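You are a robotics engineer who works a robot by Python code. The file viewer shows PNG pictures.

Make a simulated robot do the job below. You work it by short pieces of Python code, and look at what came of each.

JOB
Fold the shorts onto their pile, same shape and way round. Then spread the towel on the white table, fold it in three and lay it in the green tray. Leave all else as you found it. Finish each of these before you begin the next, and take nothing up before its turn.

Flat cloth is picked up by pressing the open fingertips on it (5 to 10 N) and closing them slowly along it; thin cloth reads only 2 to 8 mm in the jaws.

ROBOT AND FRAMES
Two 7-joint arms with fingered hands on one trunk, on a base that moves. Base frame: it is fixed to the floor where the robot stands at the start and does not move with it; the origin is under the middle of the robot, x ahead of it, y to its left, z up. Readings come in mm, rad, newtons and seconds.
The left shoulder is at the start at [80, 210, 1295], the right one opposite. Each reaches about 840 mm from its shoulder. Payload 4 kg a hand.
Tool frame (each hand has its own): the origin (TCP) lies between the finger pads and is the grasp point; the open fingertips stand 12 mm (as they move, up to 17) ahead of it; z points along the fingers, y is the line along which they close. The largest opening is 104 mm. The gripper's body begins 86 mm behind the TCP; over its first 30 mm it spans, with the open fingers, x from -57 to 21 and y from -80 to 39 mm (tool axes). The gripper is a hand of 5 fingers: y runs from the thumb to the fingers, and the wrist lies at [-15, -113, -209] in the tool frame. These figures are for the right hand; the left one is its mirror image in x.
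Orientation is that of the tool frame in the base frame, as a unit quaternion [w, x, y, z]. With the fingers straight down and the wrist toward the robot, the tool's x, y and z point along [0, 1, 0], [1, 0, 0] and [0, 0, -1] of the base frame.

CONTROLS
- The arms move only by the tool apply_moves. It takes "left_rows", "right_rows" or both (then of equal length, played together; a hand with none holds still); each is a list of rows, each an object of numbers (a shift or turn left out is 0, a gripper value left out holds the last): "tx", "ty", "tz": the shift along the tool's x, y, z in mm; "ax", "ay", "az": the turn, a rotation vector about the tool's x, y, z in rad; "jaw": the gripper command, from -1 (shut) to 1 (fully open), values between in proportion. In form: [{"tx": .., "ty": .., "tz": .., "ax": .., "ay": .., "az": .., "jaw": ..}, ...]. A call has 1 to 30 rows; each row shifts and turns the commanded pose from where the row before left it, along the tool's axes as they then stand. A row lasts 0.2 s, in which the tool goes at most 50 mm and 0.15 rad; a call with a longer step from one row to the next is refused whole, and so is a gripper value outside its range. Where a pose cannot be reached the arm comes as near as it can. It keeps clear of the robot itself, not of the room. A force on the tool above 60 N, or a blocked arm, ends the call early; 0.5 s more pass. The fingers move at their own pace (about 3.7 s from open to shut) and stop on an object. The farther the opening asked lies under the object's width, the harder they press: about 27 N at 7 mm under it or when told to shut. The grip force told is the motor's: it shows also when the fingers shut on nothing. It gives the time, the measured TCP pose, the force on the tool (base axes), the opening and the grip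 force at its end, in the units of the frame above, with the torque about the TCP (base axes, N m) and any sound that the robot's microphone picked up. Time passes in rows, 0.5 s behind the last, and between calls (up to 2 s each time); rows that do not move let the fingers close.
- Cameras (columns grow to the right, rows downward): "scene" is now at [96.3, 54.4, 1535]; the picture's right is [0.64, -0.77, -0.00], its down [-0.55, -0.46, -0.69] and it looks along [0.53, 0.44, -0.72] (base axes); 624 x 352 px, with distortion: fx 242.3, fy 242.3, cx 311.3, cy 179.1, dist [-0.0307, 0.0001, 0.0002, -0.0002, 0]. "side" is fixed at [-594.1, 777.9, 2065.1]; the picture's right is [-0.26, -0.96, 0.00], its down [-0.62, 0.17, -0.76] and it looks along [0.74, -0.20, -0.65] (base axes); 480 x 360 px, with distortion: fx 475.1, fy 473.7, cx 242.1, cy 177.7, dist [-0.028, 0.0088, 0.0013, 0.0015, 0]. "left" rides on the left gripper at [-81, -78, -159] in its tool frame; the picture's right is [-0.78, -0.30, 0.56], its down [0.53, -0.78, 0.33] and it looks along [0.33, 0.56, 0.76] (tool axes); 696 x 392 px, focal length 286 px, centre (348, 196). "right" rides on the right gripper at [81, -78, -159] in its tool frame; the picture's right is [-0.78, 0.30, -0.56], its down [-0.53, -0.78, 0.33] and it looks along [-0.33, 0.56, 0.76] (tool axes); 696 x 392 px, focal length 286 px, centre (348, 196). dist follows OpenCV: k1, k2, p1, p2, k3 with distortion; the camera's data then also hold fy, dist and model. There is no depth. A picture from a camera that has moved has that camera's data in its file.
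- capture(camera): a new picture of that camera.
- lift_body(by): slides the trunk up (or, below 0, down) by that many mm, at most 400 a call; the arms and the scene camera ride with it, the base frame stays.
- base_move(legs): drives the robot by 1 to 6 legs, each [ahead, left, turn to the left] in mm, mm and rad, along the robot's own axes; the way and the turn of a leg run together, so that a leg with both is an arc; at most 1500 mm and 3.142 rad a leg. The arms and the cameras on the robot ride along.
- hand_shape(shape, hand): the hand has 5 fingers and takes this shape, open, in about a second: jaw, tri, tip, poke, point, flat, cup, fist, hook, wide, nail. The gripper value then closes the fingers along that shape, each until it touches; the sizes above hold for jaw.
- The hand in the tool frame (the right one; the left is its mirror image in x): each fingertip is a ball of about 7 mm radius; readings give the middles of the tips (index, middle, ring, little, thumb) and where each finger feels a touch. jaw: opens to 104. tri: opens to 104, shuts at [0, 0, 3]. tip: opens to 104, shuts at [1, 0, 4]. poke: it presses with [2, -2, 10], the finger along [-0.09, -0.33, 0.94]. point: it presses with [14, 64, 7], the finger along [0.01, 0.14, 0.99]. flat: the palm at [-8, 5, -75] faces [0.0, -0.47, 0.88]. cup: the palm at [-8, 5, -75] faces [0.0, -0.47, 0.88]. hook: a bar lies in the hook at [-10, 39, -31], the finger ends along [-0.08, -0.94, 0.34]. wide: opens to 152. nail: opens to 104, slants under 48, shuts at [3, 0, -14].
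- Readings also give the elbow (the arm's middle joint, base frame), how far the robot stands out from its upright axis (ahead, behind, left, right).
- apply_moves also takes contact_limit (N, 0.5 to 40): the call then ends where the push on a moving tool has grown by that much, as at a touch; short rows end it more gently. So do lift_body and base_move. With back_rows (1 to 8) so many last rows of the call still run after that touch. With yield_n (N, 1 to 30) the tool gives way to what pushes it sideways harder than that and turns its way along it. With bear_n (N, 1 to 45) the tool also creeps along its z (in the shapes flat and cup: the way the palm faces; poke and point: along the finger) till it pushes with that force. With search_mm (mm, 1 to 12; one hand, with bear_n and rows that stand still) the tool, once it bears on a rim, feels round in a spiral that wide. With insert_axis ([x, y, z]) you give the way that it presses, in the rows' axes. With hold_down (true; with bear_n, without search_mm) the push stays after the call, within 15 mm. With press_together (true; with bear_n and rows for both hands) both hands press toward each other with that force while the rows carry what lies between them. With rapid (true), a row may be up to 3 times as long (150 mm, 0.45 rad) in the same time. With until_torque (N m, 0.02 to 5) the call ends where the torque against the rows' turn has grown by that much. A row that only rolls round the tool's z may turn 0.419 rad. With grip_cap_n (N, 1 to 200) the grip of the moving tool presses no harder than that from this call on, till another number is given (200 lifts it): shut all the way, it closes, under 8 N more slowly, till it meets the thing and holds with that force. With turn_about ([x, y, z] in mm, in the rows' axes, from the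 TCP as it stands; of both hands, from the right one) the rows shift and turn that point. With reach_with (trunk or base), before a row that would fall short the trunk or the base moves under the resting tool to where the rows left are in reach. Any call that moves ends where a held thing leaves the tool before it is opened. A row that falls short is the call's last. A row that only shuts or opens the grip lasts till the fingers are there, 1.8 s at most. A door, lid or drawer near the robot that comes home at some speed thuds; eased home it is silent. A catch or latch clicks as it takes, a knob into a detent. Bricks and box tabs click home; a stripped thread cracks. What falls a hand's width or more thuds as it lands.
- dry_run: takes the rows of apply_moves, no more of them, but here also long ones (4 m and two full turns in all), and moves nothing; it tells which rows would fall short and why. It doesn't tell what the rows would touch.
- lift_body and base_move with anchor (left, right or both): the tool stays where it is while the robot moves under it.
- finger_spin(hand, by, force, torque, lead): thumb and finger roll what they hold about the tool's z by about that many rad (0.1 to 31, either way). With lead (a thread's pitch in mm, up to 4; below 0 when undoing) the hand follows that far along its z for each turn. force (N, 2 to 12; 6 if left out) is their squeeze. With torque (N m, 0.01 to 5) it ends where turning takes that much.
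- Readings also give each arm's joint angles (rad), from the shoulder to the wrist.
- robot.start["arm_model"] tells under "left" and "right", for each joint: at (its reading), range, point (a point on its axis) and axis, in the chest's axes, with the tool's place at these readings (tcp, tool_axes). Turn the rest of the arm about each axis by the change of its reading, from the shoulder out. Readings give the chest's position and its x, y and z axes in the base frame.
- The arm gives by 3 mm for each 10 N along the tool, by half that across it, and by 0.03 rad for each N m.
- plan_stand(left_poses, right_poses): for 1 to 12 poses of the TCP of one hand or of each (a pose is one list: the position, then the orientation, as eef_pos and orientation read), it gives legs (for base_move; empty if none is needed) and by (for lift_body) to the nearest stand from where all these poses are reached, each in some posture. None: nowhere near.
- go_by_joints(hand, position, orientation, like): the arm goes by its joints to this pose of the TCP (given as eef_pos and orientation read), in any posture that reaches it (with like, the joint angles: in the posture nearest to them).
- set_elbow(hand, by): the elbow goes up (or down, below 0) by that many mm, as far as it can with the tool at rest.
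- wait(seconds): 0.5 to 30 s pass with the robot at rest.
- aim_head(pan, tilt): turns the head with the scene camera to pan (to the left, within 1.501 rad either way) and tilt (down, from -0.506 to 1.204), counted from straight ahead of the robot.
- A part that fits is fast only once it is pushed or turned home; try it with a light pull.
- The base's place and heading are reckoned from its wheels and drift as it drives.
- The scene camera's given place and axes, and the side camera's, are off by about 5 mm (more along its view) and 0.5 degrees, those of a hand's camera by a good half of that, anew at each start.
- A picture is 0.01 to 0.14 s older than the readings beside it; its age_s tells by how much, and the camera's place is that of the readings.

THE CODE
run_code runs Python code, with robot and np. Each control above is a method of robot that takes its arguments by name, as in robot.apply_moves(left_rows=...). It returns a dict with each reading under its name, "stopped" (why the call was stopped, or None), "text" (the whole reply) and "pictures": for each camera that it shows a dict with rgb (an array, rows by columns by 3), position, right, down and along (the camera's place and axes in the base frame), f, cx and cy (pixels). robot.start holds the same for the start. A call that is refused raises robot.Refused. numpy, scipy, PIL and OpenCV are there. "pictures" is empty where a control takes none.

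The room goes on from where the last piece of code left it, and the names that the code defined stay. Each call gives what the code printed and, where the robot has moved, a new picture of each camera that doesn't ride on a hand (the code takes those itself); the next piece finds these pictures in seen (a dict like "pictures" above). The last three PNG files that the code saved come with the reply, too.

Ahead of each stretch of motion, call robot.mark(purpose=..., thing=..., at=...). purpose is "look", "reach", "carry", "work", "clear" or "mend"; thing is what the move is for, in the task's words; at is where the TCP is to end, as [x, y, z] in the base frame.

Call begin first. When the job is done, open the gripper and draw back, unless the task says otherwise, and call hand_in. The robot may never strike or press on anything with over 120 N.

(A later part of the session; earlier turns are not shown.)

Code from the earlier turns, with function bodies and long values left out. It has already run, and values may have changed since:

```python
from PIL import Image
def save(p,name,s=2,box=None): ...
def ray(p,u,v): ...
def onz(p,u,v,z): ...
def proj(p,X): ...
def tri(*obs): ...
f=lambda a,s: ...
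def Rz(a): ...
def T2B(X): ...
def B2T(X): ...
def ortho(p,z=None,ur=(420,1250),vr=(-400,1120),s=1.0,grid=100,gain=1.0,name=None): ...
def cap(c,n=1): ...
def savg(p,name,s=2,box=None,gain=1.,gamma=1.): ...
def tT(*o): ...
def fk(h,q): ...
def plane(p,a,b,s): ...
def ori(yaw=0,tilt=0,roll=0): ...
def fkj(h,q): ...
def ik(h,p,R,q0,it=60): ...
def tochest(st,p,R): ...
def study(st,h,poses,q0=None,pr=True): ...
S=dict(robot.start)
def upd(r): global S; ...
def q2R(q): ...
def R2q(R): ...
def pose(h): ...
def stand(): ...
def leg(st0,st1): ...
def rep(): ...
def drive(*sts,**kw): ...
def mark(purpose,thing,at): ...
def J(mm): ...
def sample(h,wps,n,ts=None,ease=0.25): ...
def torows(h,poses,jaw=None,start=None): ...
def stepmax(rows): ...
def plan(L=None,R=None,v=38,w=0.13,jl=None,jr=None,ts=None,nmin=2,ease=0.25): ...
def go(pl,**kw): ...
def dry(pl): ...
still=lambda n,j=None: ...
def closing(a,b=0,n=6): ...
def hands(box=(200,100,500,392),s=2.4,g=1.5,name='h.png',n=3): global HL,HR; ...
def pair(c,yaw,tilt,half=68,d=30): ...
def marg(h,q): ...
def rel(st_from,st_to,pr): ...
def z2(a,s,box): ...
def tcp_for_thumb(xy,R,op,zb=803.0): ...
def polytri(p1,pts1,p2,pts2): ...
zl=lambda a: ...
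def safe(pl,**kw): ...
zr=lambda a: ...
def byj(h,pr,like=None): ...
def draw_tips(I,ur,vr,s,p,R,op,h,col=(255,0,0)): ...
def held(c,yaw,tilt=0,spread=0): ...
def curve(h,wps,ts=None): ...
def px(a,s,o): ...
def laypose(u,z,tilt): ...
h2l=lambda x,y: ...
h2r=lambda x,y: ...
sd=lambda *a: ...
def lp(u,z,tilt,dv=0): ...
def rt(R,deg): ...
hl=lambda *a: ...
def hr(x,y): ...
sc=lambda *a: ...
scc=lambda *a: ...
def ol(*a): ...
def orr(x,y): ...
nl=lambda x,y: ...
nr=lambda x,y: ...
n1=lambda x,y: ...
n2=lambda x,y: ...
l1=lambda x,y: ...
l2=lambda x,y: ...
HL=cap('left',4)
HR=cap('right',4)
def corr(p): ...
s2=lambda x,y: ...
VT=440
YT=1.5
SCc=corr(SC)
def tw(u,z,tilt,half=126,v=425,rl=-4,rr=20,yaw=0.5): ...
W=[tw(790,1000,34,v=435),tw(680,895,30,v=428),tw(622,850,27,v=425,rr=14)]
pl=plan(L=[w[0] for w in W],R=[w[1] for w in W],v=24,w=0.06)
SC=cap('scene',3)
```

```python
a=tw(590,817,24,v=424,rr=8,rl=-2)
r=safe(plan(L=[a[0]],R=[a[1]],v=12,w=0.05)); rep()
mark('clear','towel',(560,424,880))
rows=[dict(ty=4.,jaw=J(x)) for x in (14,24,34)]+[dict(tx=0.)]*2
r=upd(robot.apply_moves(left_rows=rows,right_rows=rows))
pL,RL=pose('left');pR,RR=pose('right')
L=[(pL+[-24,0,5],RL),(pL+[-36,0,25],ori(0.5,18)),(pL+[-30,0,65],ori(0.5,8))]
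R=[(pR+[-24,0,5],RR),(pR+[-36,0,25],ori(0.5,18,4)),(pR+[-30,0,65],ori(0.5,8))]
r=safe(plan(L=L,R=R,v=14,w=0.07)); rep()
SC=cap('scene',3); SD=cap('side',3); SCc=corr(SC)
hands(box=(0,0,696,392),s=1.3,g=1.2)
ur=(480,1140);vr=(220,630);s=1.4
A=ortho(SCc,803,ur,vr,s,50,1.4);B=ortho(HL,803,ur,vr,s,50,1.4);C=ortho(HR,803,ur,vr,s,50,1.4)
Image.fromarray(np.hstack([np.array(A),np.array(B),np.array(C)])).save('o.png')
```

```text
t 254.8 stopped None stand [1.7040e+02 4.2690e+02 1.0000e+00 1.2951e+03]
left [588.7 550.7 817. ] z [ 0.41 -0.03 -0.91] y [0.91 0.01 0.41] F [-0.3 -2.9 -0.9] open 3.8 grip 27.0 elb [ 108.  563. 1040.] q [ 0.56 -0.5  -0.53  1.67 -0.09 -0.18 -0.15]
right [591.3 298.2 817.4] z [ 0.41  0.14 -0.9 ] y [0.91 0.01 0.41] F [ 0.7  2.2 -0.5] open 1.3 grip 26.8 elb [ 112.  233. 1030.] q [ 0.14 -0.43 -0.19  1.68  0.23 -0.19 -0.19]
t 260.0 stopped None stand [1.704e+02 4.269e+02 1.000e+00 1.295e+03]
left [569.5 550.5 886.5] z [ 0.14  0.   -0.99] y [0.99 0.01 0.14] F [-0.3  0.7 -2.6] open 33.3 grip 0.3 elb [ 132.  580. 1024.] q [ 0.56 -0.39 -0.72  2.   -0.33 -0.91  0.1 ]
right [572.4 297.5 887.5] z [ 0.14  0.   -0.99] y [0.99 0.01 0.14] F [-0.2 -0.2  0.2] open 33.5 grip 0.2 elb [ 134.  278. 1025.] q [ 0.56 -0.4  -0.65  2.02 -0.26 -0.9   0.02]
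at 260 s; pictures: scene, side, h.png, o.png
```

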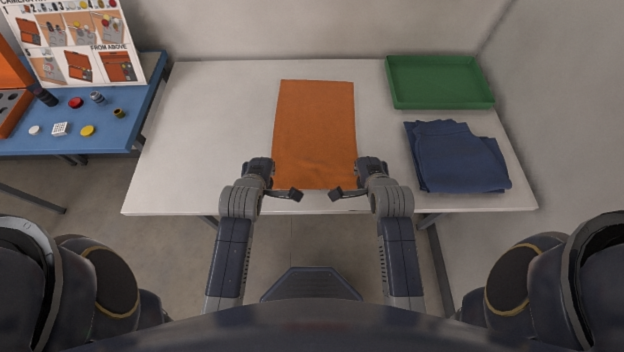

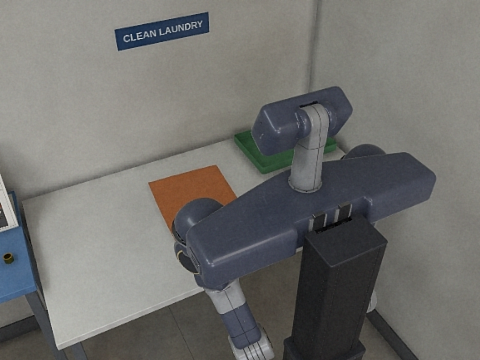

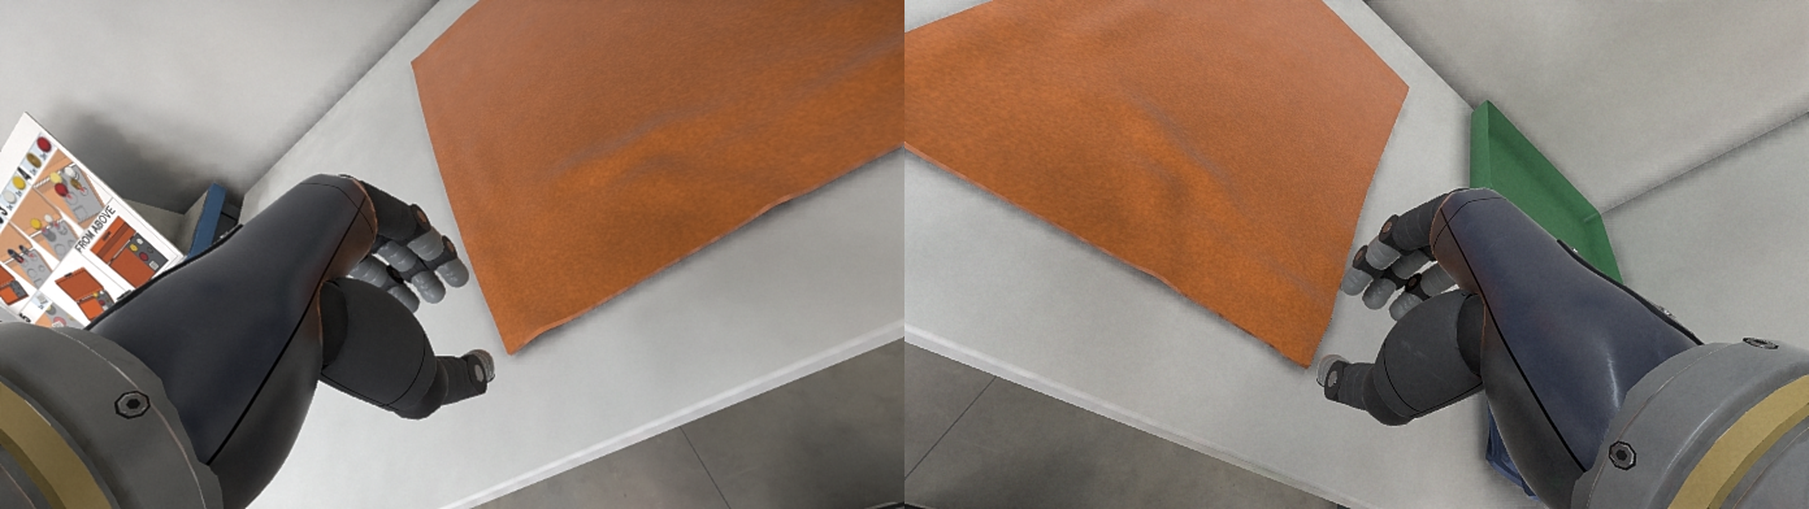

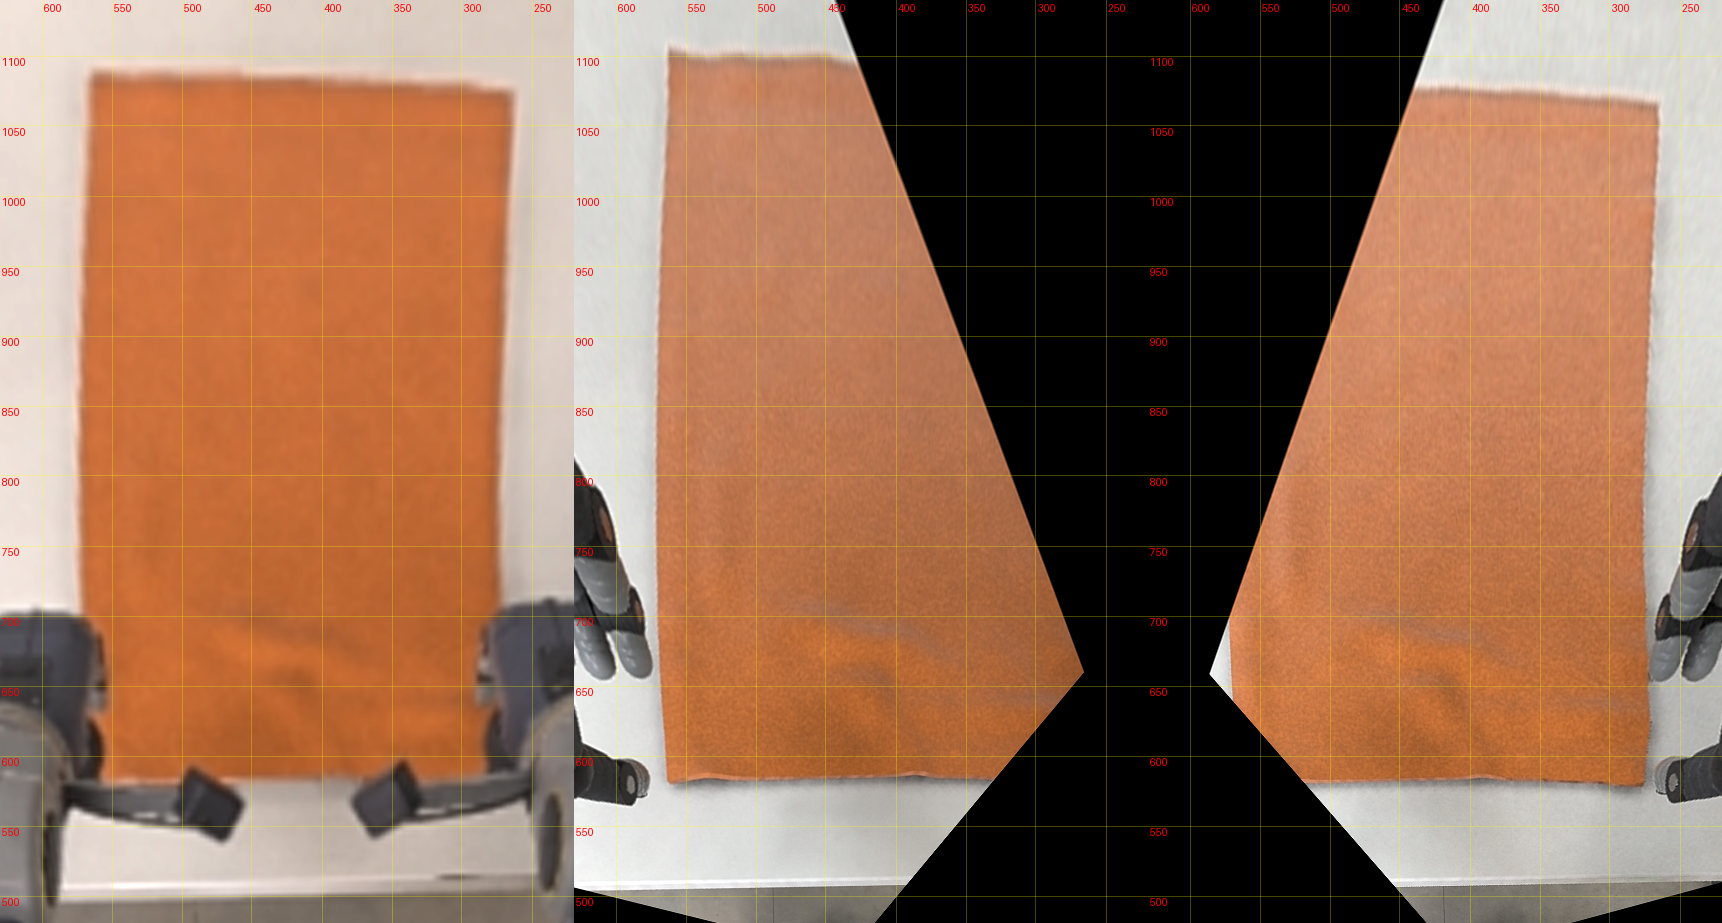

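```python
mark('reach','towel',(591,420,815))
L=[(np.array([588,544,850.]),ori(0,8)),(np.array([592,543,820.]),ori(0,8))]
R=[(np.array([586,297,850.]),ori(0,8)),(np.array([590,297,820.]),ori(0,8))]
r=safe(plan(L=L,R=R,v=14,w=0.07,jl=lambda n:[28]*n,jr=lambda n:[28]*n))
r=upd(robot.apply_moves(left_rows=still(4)+closing(28,0,4),right_rows=still(4)+closing(28,0,4),bear_n=6)); rep()
HL=cap('left',3);HR=cap('right',3)
a=np.hstack([HL['rgb'][130:370,270:520],HR['rgb'][130:370,176:426]]); savg({'rgb':a},'h.png',3.7,None,1.5)
```

```text
t 264.1 stopped stopped in row 5 (right hand): the held thing left the tool; the commanded pose is now the measured one stand [1.7050e+02 4.2690e+02 1.0000e+00 1.2951e+03]
left [594.2 543.  812.9] z [ 0.14 -0.01 -0.99] y [ 0.99 -0.    0.14] F [-1.7 -0.9  1.6] open 13.1 grip 8.5 elb [ 152.  591. 1014.] q [ 0.58 -0.31 -0.72  1.71 -0.33 -0.69  0.18]
right [594.4 296.9 814.7] z [ 0.14  0.   -0.99] y [ 0.99 -0.    0.14] F [3.1 0.6 9.1] open 22.4 grip 0.1 elb [ 151.  271. 1017.] q [ 0.58 -0.33 -0.62  1.74 -0.25 -0.68  0.08]
at 264 s; pictures: scene, side, h.png
```

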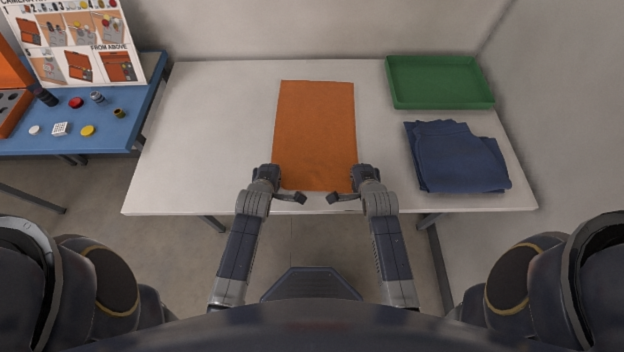

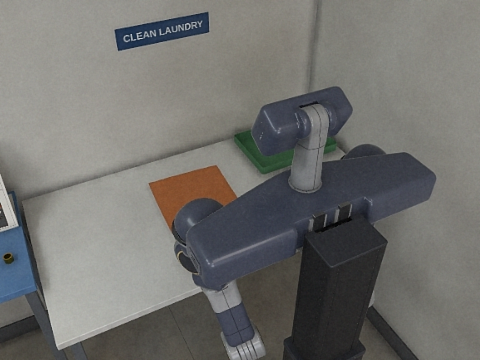

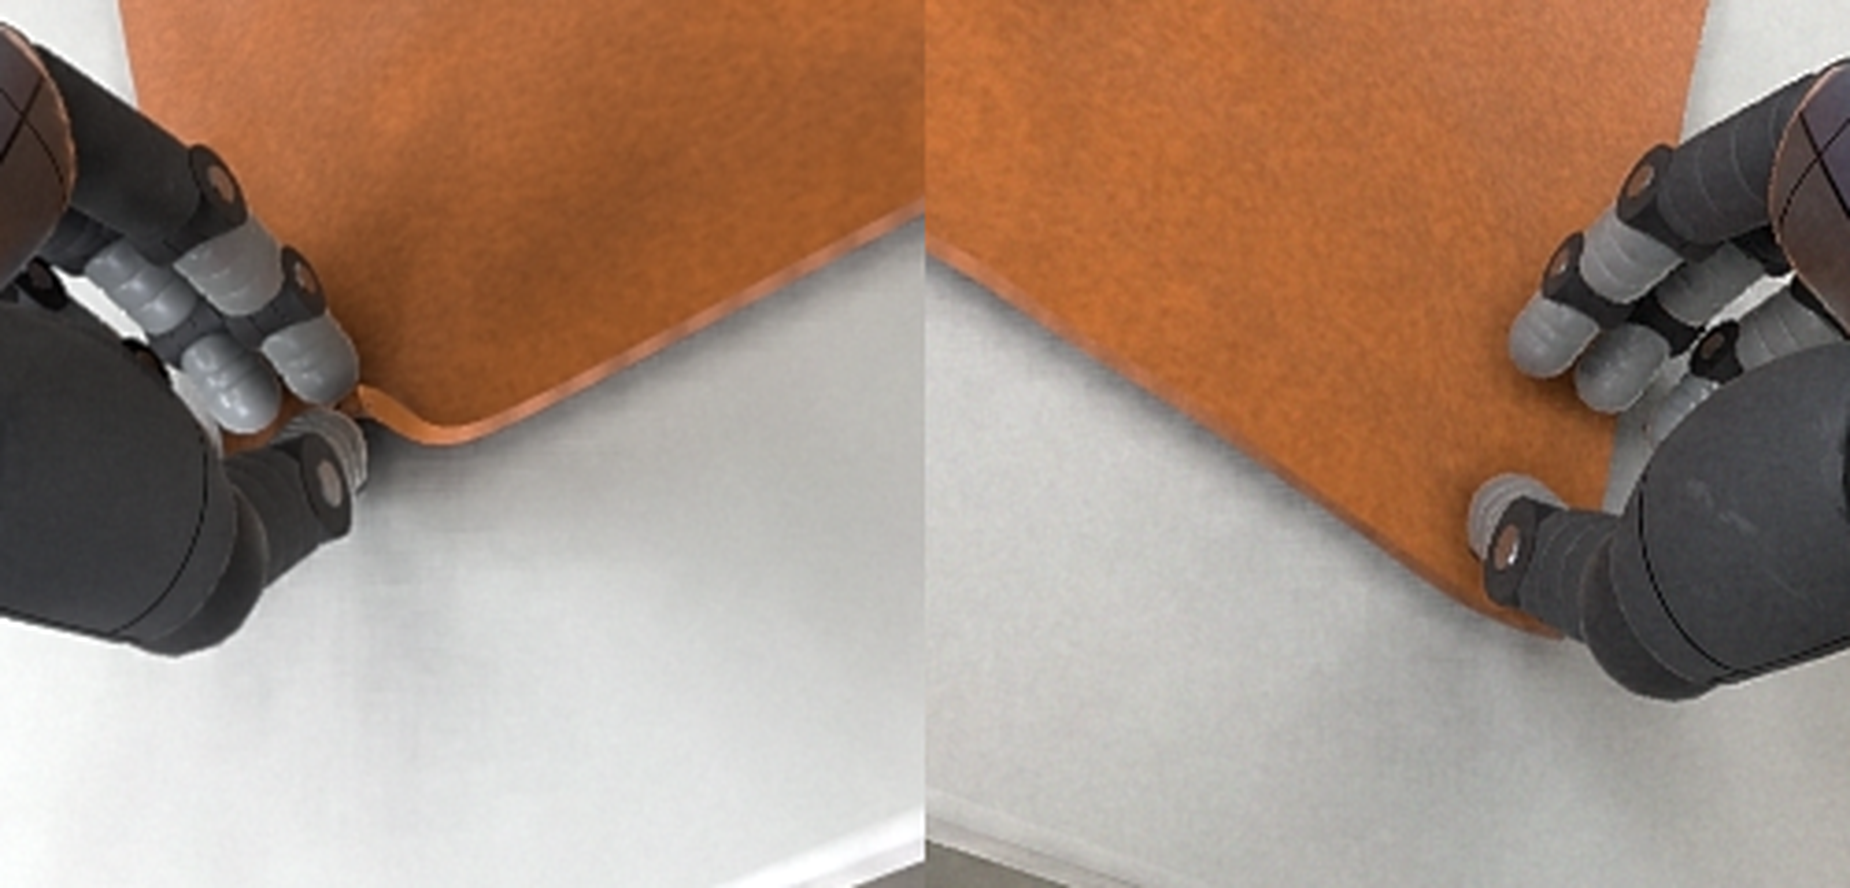

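```python
for h in ('left','right'):
    p,R=pose(h); print([(p+R@np.array(t)).round() for t in S[h+'_fingertips']])
print([k for k in S if 'touch' in k],[S[k] for k in S if 'touch' in k])
ur=(540,680);s=5
B=ortho(HL,804,ur,(440,600),s,10,1.5);C=ortho(HR,804,ur,(245,405),s,10,1.5)
Image.fromarray(np.hstack([np.array(B),np.array(C)])).save('o.png')
SC=cap('scene',3); SCc=corr(SC)
ortho(SCc,803,(480,1140),(220,630),1.2,50,1.4,'sc.png')
```

```text
[array([605., 536., 811.]), array([607., 554., 812.]), array([603., 570., 814.]), array([603., 585., 826.]), array([588., 543., 812.])]
[array([617., 302., 814.]), array([618., 285., 814.]), array([612., 269., 817.]), array([612., 255., 829.]), array([582., 298., 810.])]
['right_touch', 'left_touch'] [[None, None, None, None, [3.8, -52.0, 11.1]], [None, None, None, None, [-4.3, -28.3, 12.0]]]
at 265 s; pictures: o.png, sc.png
```

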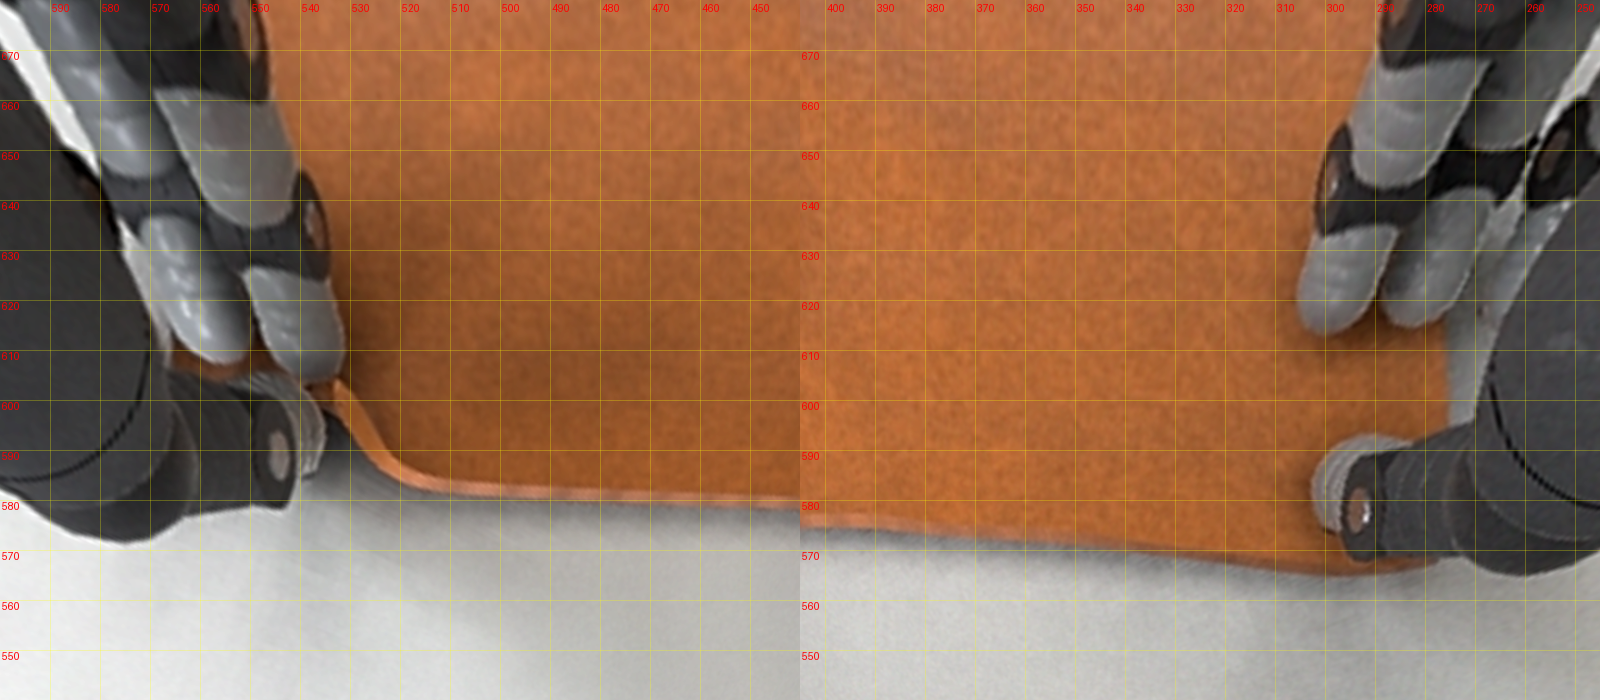

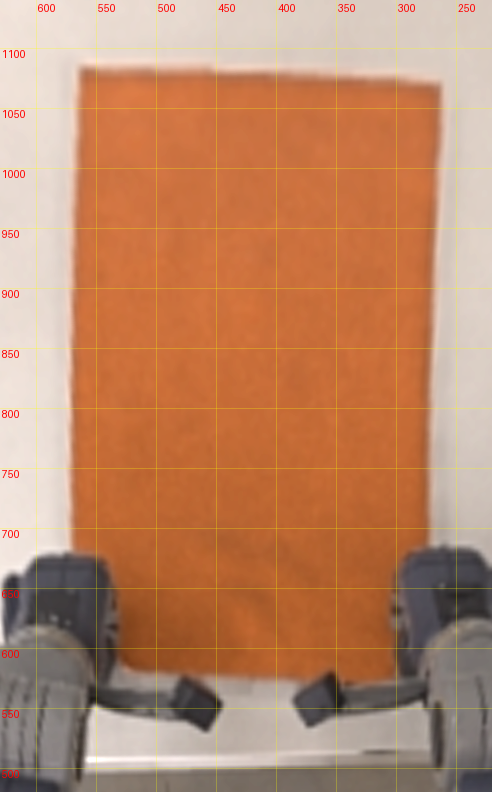

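```python
mark('mend','towel',(580,297,813))
R=[(np.array([592,297,819.]),ori(0,6)),(np.array([581,297,818.]),ori(0,3))]
r=safe(plan(R=R,v=6,w=0.05,jr=lambda n:[24]*n))
r=upd(robot.apply_moves(right_rows=still(4)+closing(24,0,3),bear_n=7)); rep()
r=upd(robot.apply_moves(left_rows=closing(12,0,1),right_rows=closing(12,0,1))); rep()
HL=cap('left',3);HR=cap('right',3)
a=np.hstack([HL['rgb'][130:370,270:520],HR['rgb'][130:370,176:426]]); savg({'rgb':a},'h.png',3.7,None,1.5)
```

```text
t 268.2 stopped None stand [1.7040e+02 4.2690e+02 1.0000e+00 1.2951e+03]
left [593.7 542.9 813.8] z [ 0.14 -0.   -0.99] y [ 0.99 -0.    0.14] F [-1.7 -1.5  2.6] open 7.5 grip 0.5 elb [ 152.  591. 1014.] q [ 0.58 -0.31 -0.72  1.71 -0.33 -0.69  0.18]
right [580.1 298.3 813.4] z [ 0.06  0.   -1.  ] y [1.   0.   0.06] F [0.2 1.3 8.4] open 8.6 grip 27.2 elb [ 155.  268. 1015.] q [ 0.58 -0.32 -0.64  1.77 -0.24 -0.81  0.08]
t 269.1 stopped None stand [1.704e+02 4.269e+02 1.000e+00 1.295e+03]
left [593.4 543.  813.2] z [ 0.14 -0.01 -0.99] y [ 0.99 -0.    0.14] F [-2.2 -0.2  0.6] open 2.9 grip 27.1 elb [ 152.  591. 1014.] q [ 0.58 -0.31 -0.72  1.71 -0.33 -0.69  0.18]
right [579.9 297.3 813.2] z [ 0.05  0.   -1.  ] y [1.   0.   0.05] F [ 0.3 -0.2  7.5] open 3.6 grip 27.7 elb [ 155.  268. 1015.] q [ 0.58 -0.32 -0.64  1.77 -0.24 -0.81  0.08]
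at 269 s; pictures: scene, side, h.png
```

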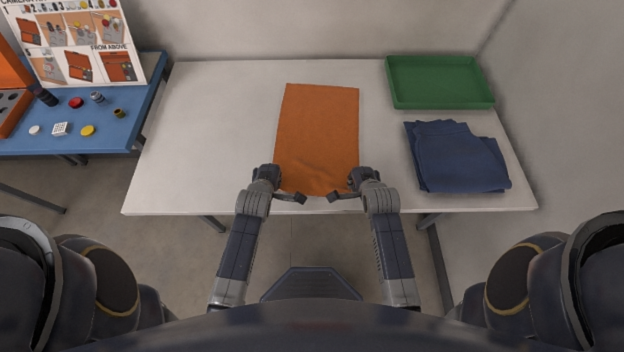

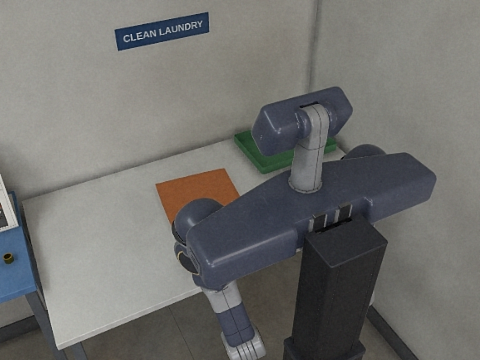

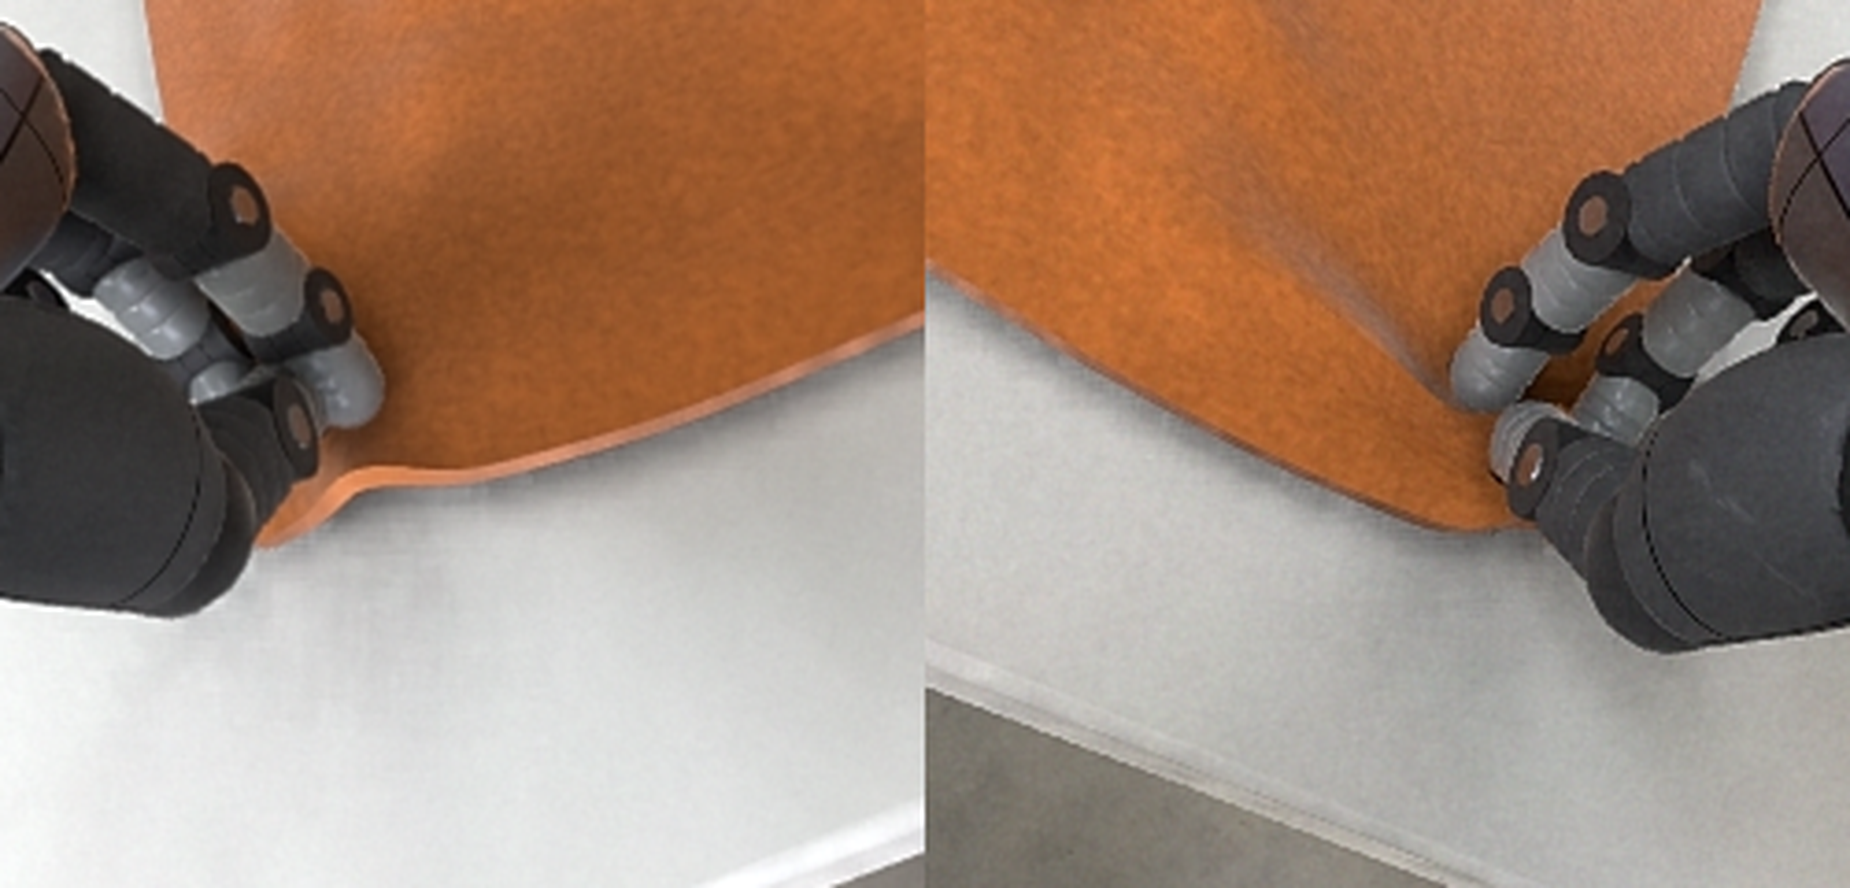

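```python
mark('mend','towel',(600,420,815))
L=[(np.array([594,543,828.]),ori(0,6)),(np.array([598,541,850.]),ori(-2,3))]
R=[(np.array([580,297,828.]),ori(0,3)),(np.array([586,295,850.]),ori(-2,3))]
r=safe(plan(L=L,R=R,v=7,w=0.05,jl=lambda n:[None]*2+[58]*(n-2),jr=lambda n:[None]*2+[58]*(n-2))); rep()
hands(box=(0,0,696,392),s=1.3,g=1.2)
SC=cap('scene',3); SCc=corr(SC)
ur=(480,1140);vr=(200,630);s=1.4
A=ortho(SCc,803,ur,vr,s,50,1.4);B=ortho(HL,803,ur,vr,s,50,1.4);C=ortho(HR,803,ur,vr,s,50,1.4)
Image.fromarray(np.hstack([np.array(A),np.array(B),np.array(C)])).save('o.png')
```

```text
STOPPED stopped in row 1 (left hand): the held thing left the tool; the commanded pose is now the measured one
t 270.4 stopped stopped in row 1 (left hand): the held thing left the tool; the commanded pose is now the measured one stand [1.7040e+02 4.2690e+02 1.0000e+00 1.2949e+03]
left [594.8 543.2 816.3] z [ 0.14 -0.01 -0.99] y [ 0.99 -0.    0.14] F [-1.6 -1.6 -1.2] open 0.0 grip 27.4 elb [ 153.  592. 1014.] q [ 0.58 -0.3  -0.72  1.72 -0.32 -0.7   0.18]
right [579.9 296.8 814.7] z [ 0.05  0.   -1.  ] y [1.   0.   0.05] F [ 2.  -0.1  3.1] open 0.9 grip 27.4 elb [ 155.  267. 1015.] q [ 0.58 -0.32 -0.64  1.77 -0.24 -0.82  0.08]
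at 271 s; pictures: scene, side, h.png, o.png
```

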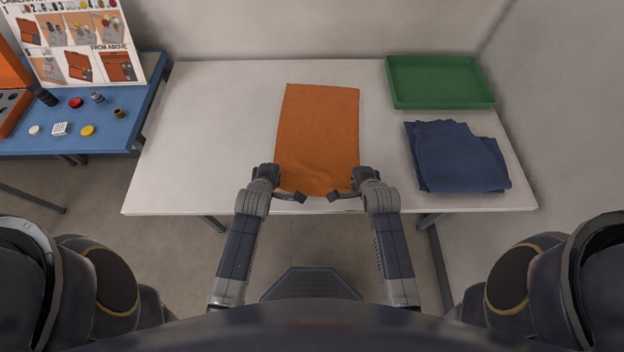

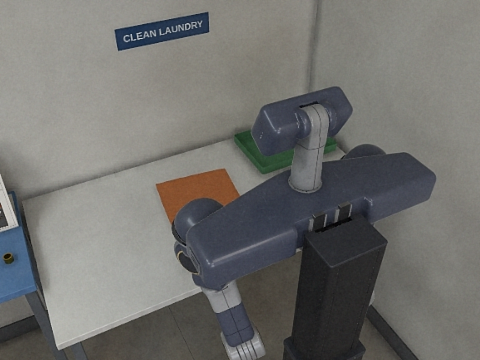

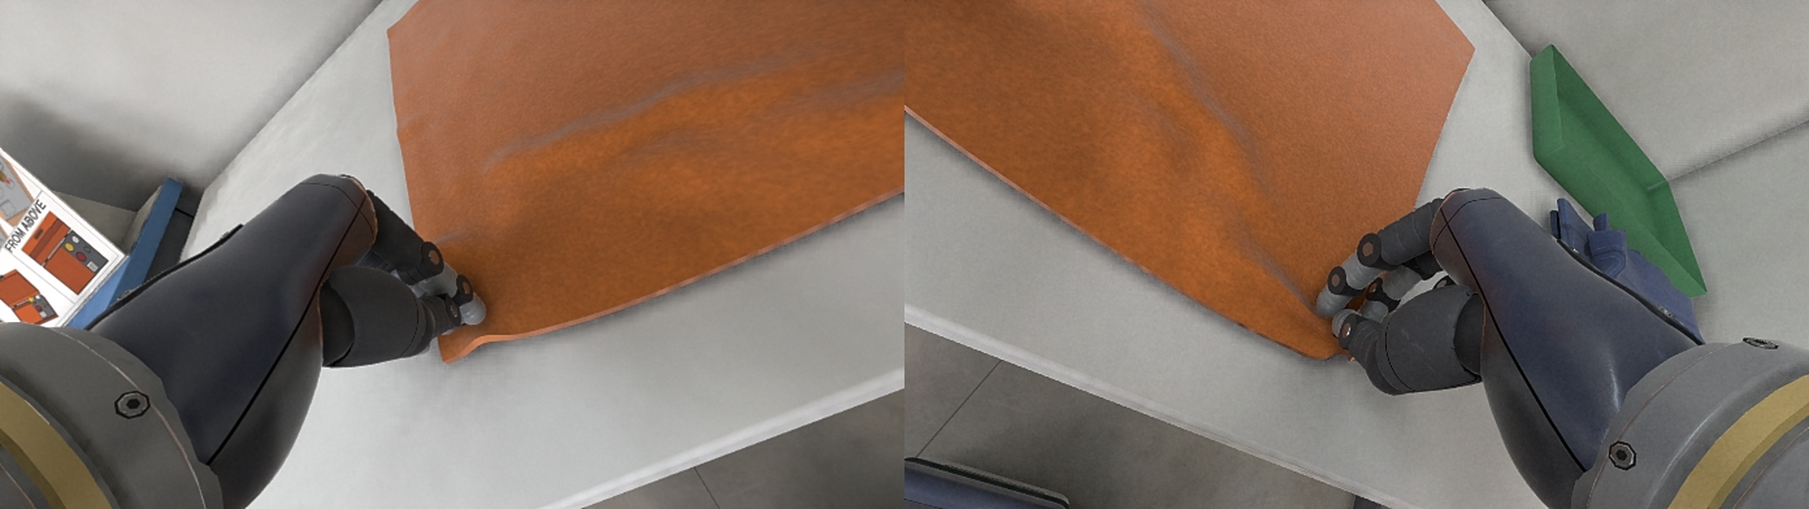

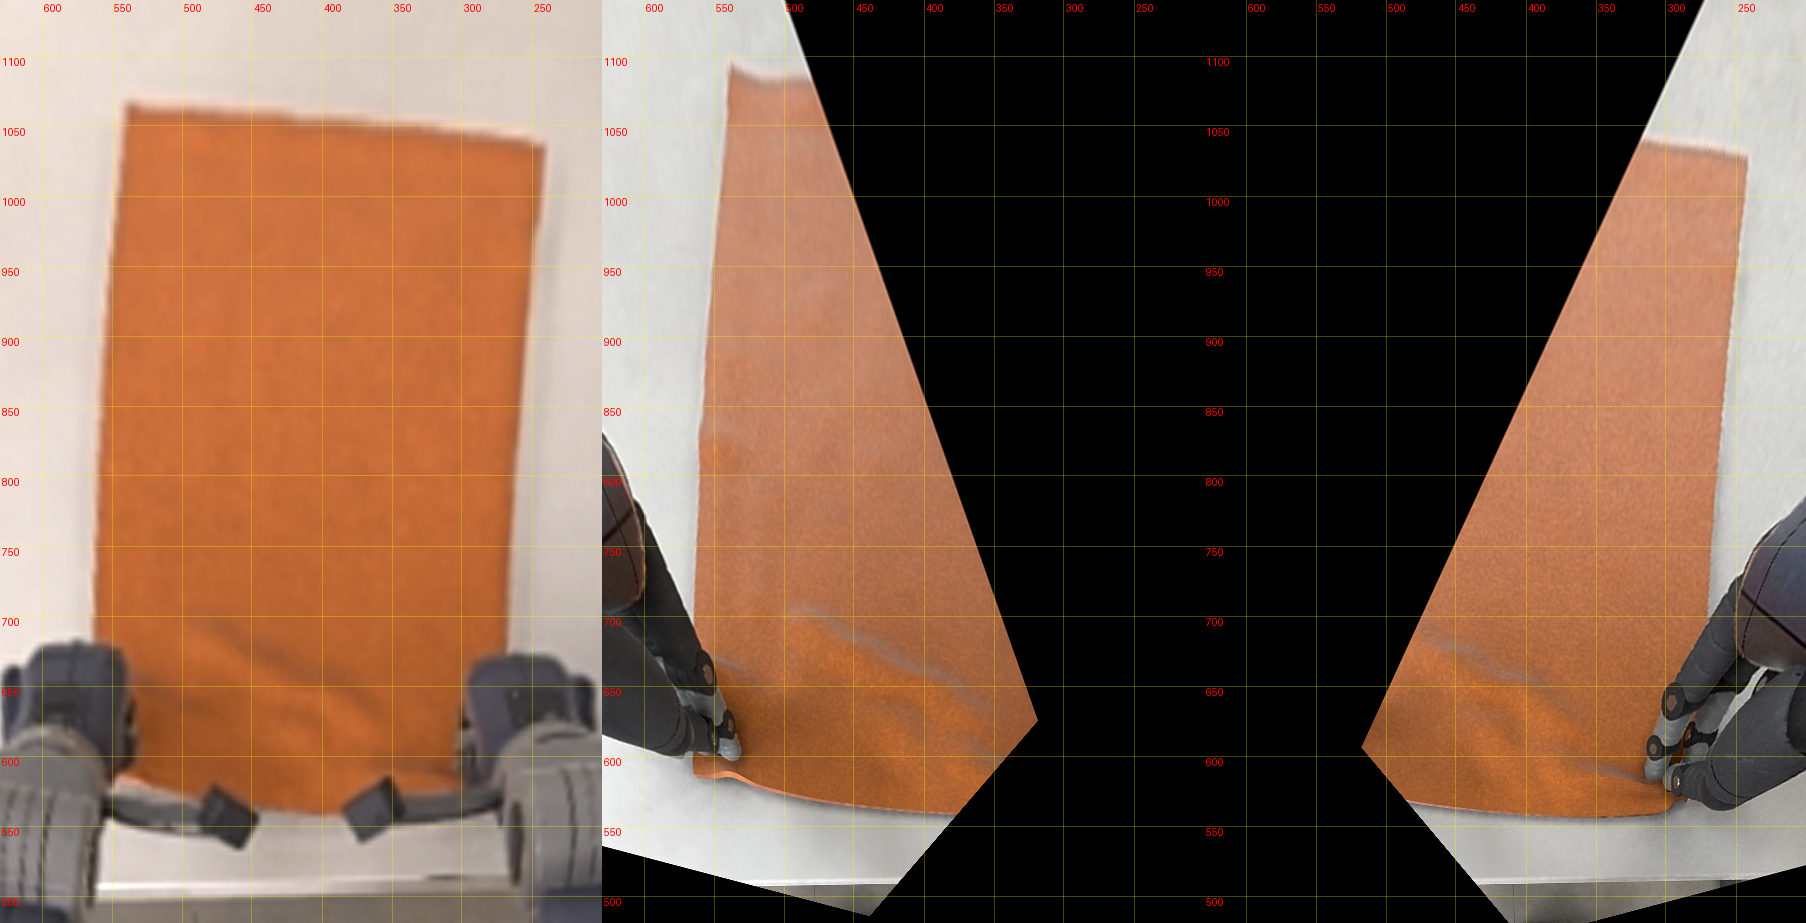

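```python
L=[(np.array([597,543,848.]),ori(0,6))]
R=[(np.array([583,297,848.]),ori(0,3))]
r=safe(plan(L=L,R=R,v=9,w=0.05)); rep()
HL=cap('left',3);HR=cap('right',3)
a=np.hstack([HL['rgb'][130:370,270:520],HR['rgb'][130:370,176:426]]); savg({'rgb':a},'h.png',3.7,None,1.5)
print(S['left_fingertips'],S['right_fingertips'])
```

```text
t 274.7 stopped None stand [1.704e+02 4.269e+02 1.000e+00 1.295e+03]
left [597.2 542.8 847.2] z [ 0.11  0.   -0.99] y [ 0.99 -0.    0.11] F [-2.5  0.  -2.5] open 0.0 grip 2.5 elb [ 165.  602. 1008.] q [ 0.58 -0.25 -0.78  1.81 -0.32 -0.88  0.21]
right [583.3 297.3 847. ] z [ 0.05  0.   -1.  ] y [1.   0.   0.05] F [-0.1 -0.4 -0.5] open 0.0 grip 26.7 elb [ 161.  263. 1012.] q [ 0.57 -0.29 -0.67  1.87 -0.24 -0.94  0.1 ]
[[-7.7, 2.3, 4.0], [12.1, 4.0, 4.6], [26.9, 3.6, 0.1], [42.6, 5.8, -10.9], [3.3, 0.0, -0.2]] [[8.3, 8.0, 4.8], [-11.4, 8.0, 3.3], [-28.0, -0.2, 1.8], [-42.2, 2.3, -11.4], [-0.3, 0.0, -0.5]]
at 275 s; pictures: scene, side, h.png
```

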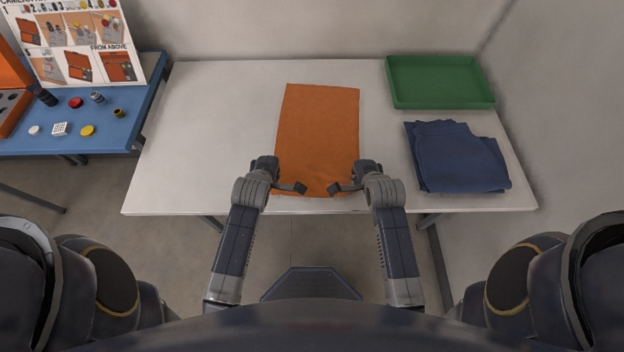

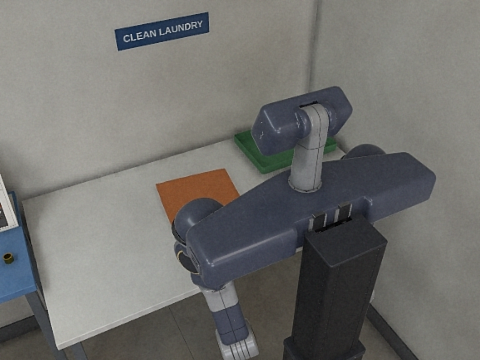

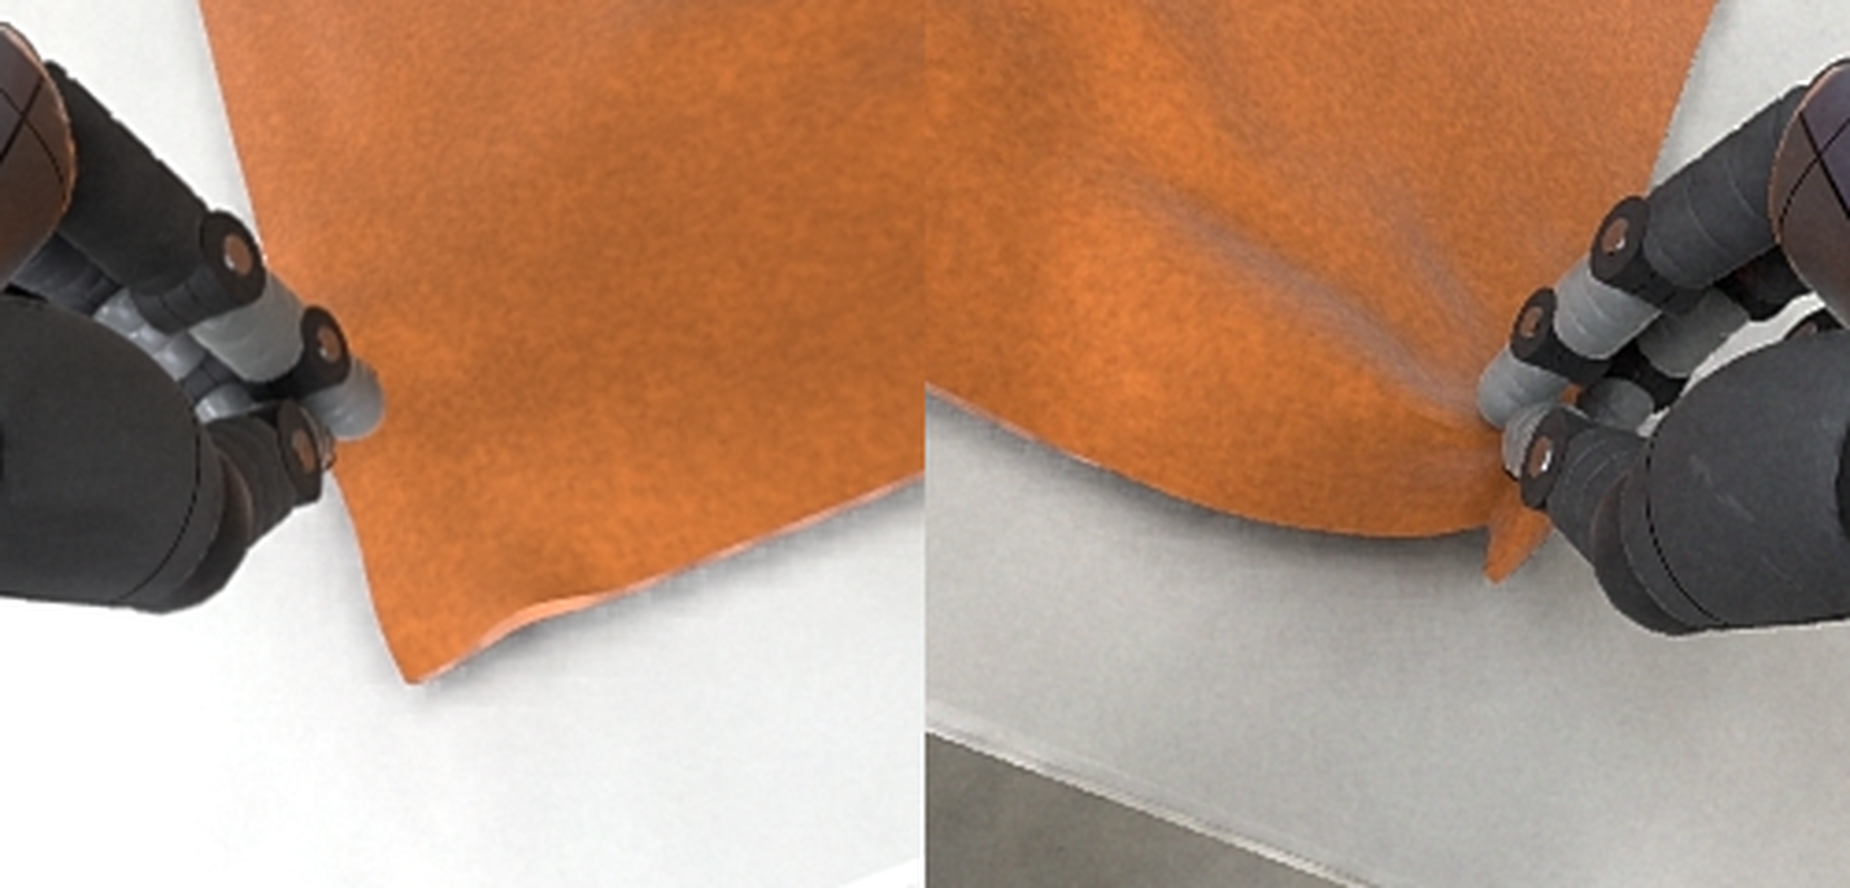

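```python
l2=lambda x,y:(HL,*px((x,y),3.7,(270,130)))
for z in (803,808):
    print(z,[B2T(onz(*l2(*q),z)).round() for q in ((410,683),(480,643),(535,610),(610,592),(800,525),(335,475),(255,230))])
r2=lambda x,y:(HR,*px((x-925,y),3.7,(176,130)))
print('right corner',[B2T(onz(*r2(1493,582),z)).round() for z in (810,820,830)])
SC=cap('scene',3); SCc=corr(SC)
ur=(480,1140);vr=(200,630);s=1.4
A=ortho(SCc,803,ur,vr,s,50,1.4);B=ortho(HL,803,ur,vr,s,50,1.4);C=ortho(HR,803,ur,vr,s,50,1.4)
Image.fromarray(np.hstack([np.array(A),np.array(B),np.array(C)])).save('o.png')
```

```text
803 [array([565., 558., 803.]), array([566., 541., 803.]), array([567., 529., 803.]), array([564., 514., 803.]), array([560., 479., 803.]), array([613., 561., 803.]), array([690., 563., 803.])]
808 [array([563., 556., 808.]), array([564., 539., 808.]), array([565., 527., 808.]), array([562., 513., 808.]), array([559., 479., 808.]), array([610., 558., 808.]), array([685., 560., 808.])]
right corner [array([569., 280., 810.]), array([566., 285., 820.]), array([562., 290., 830.])]
at 275 s; pictures: o.png
```

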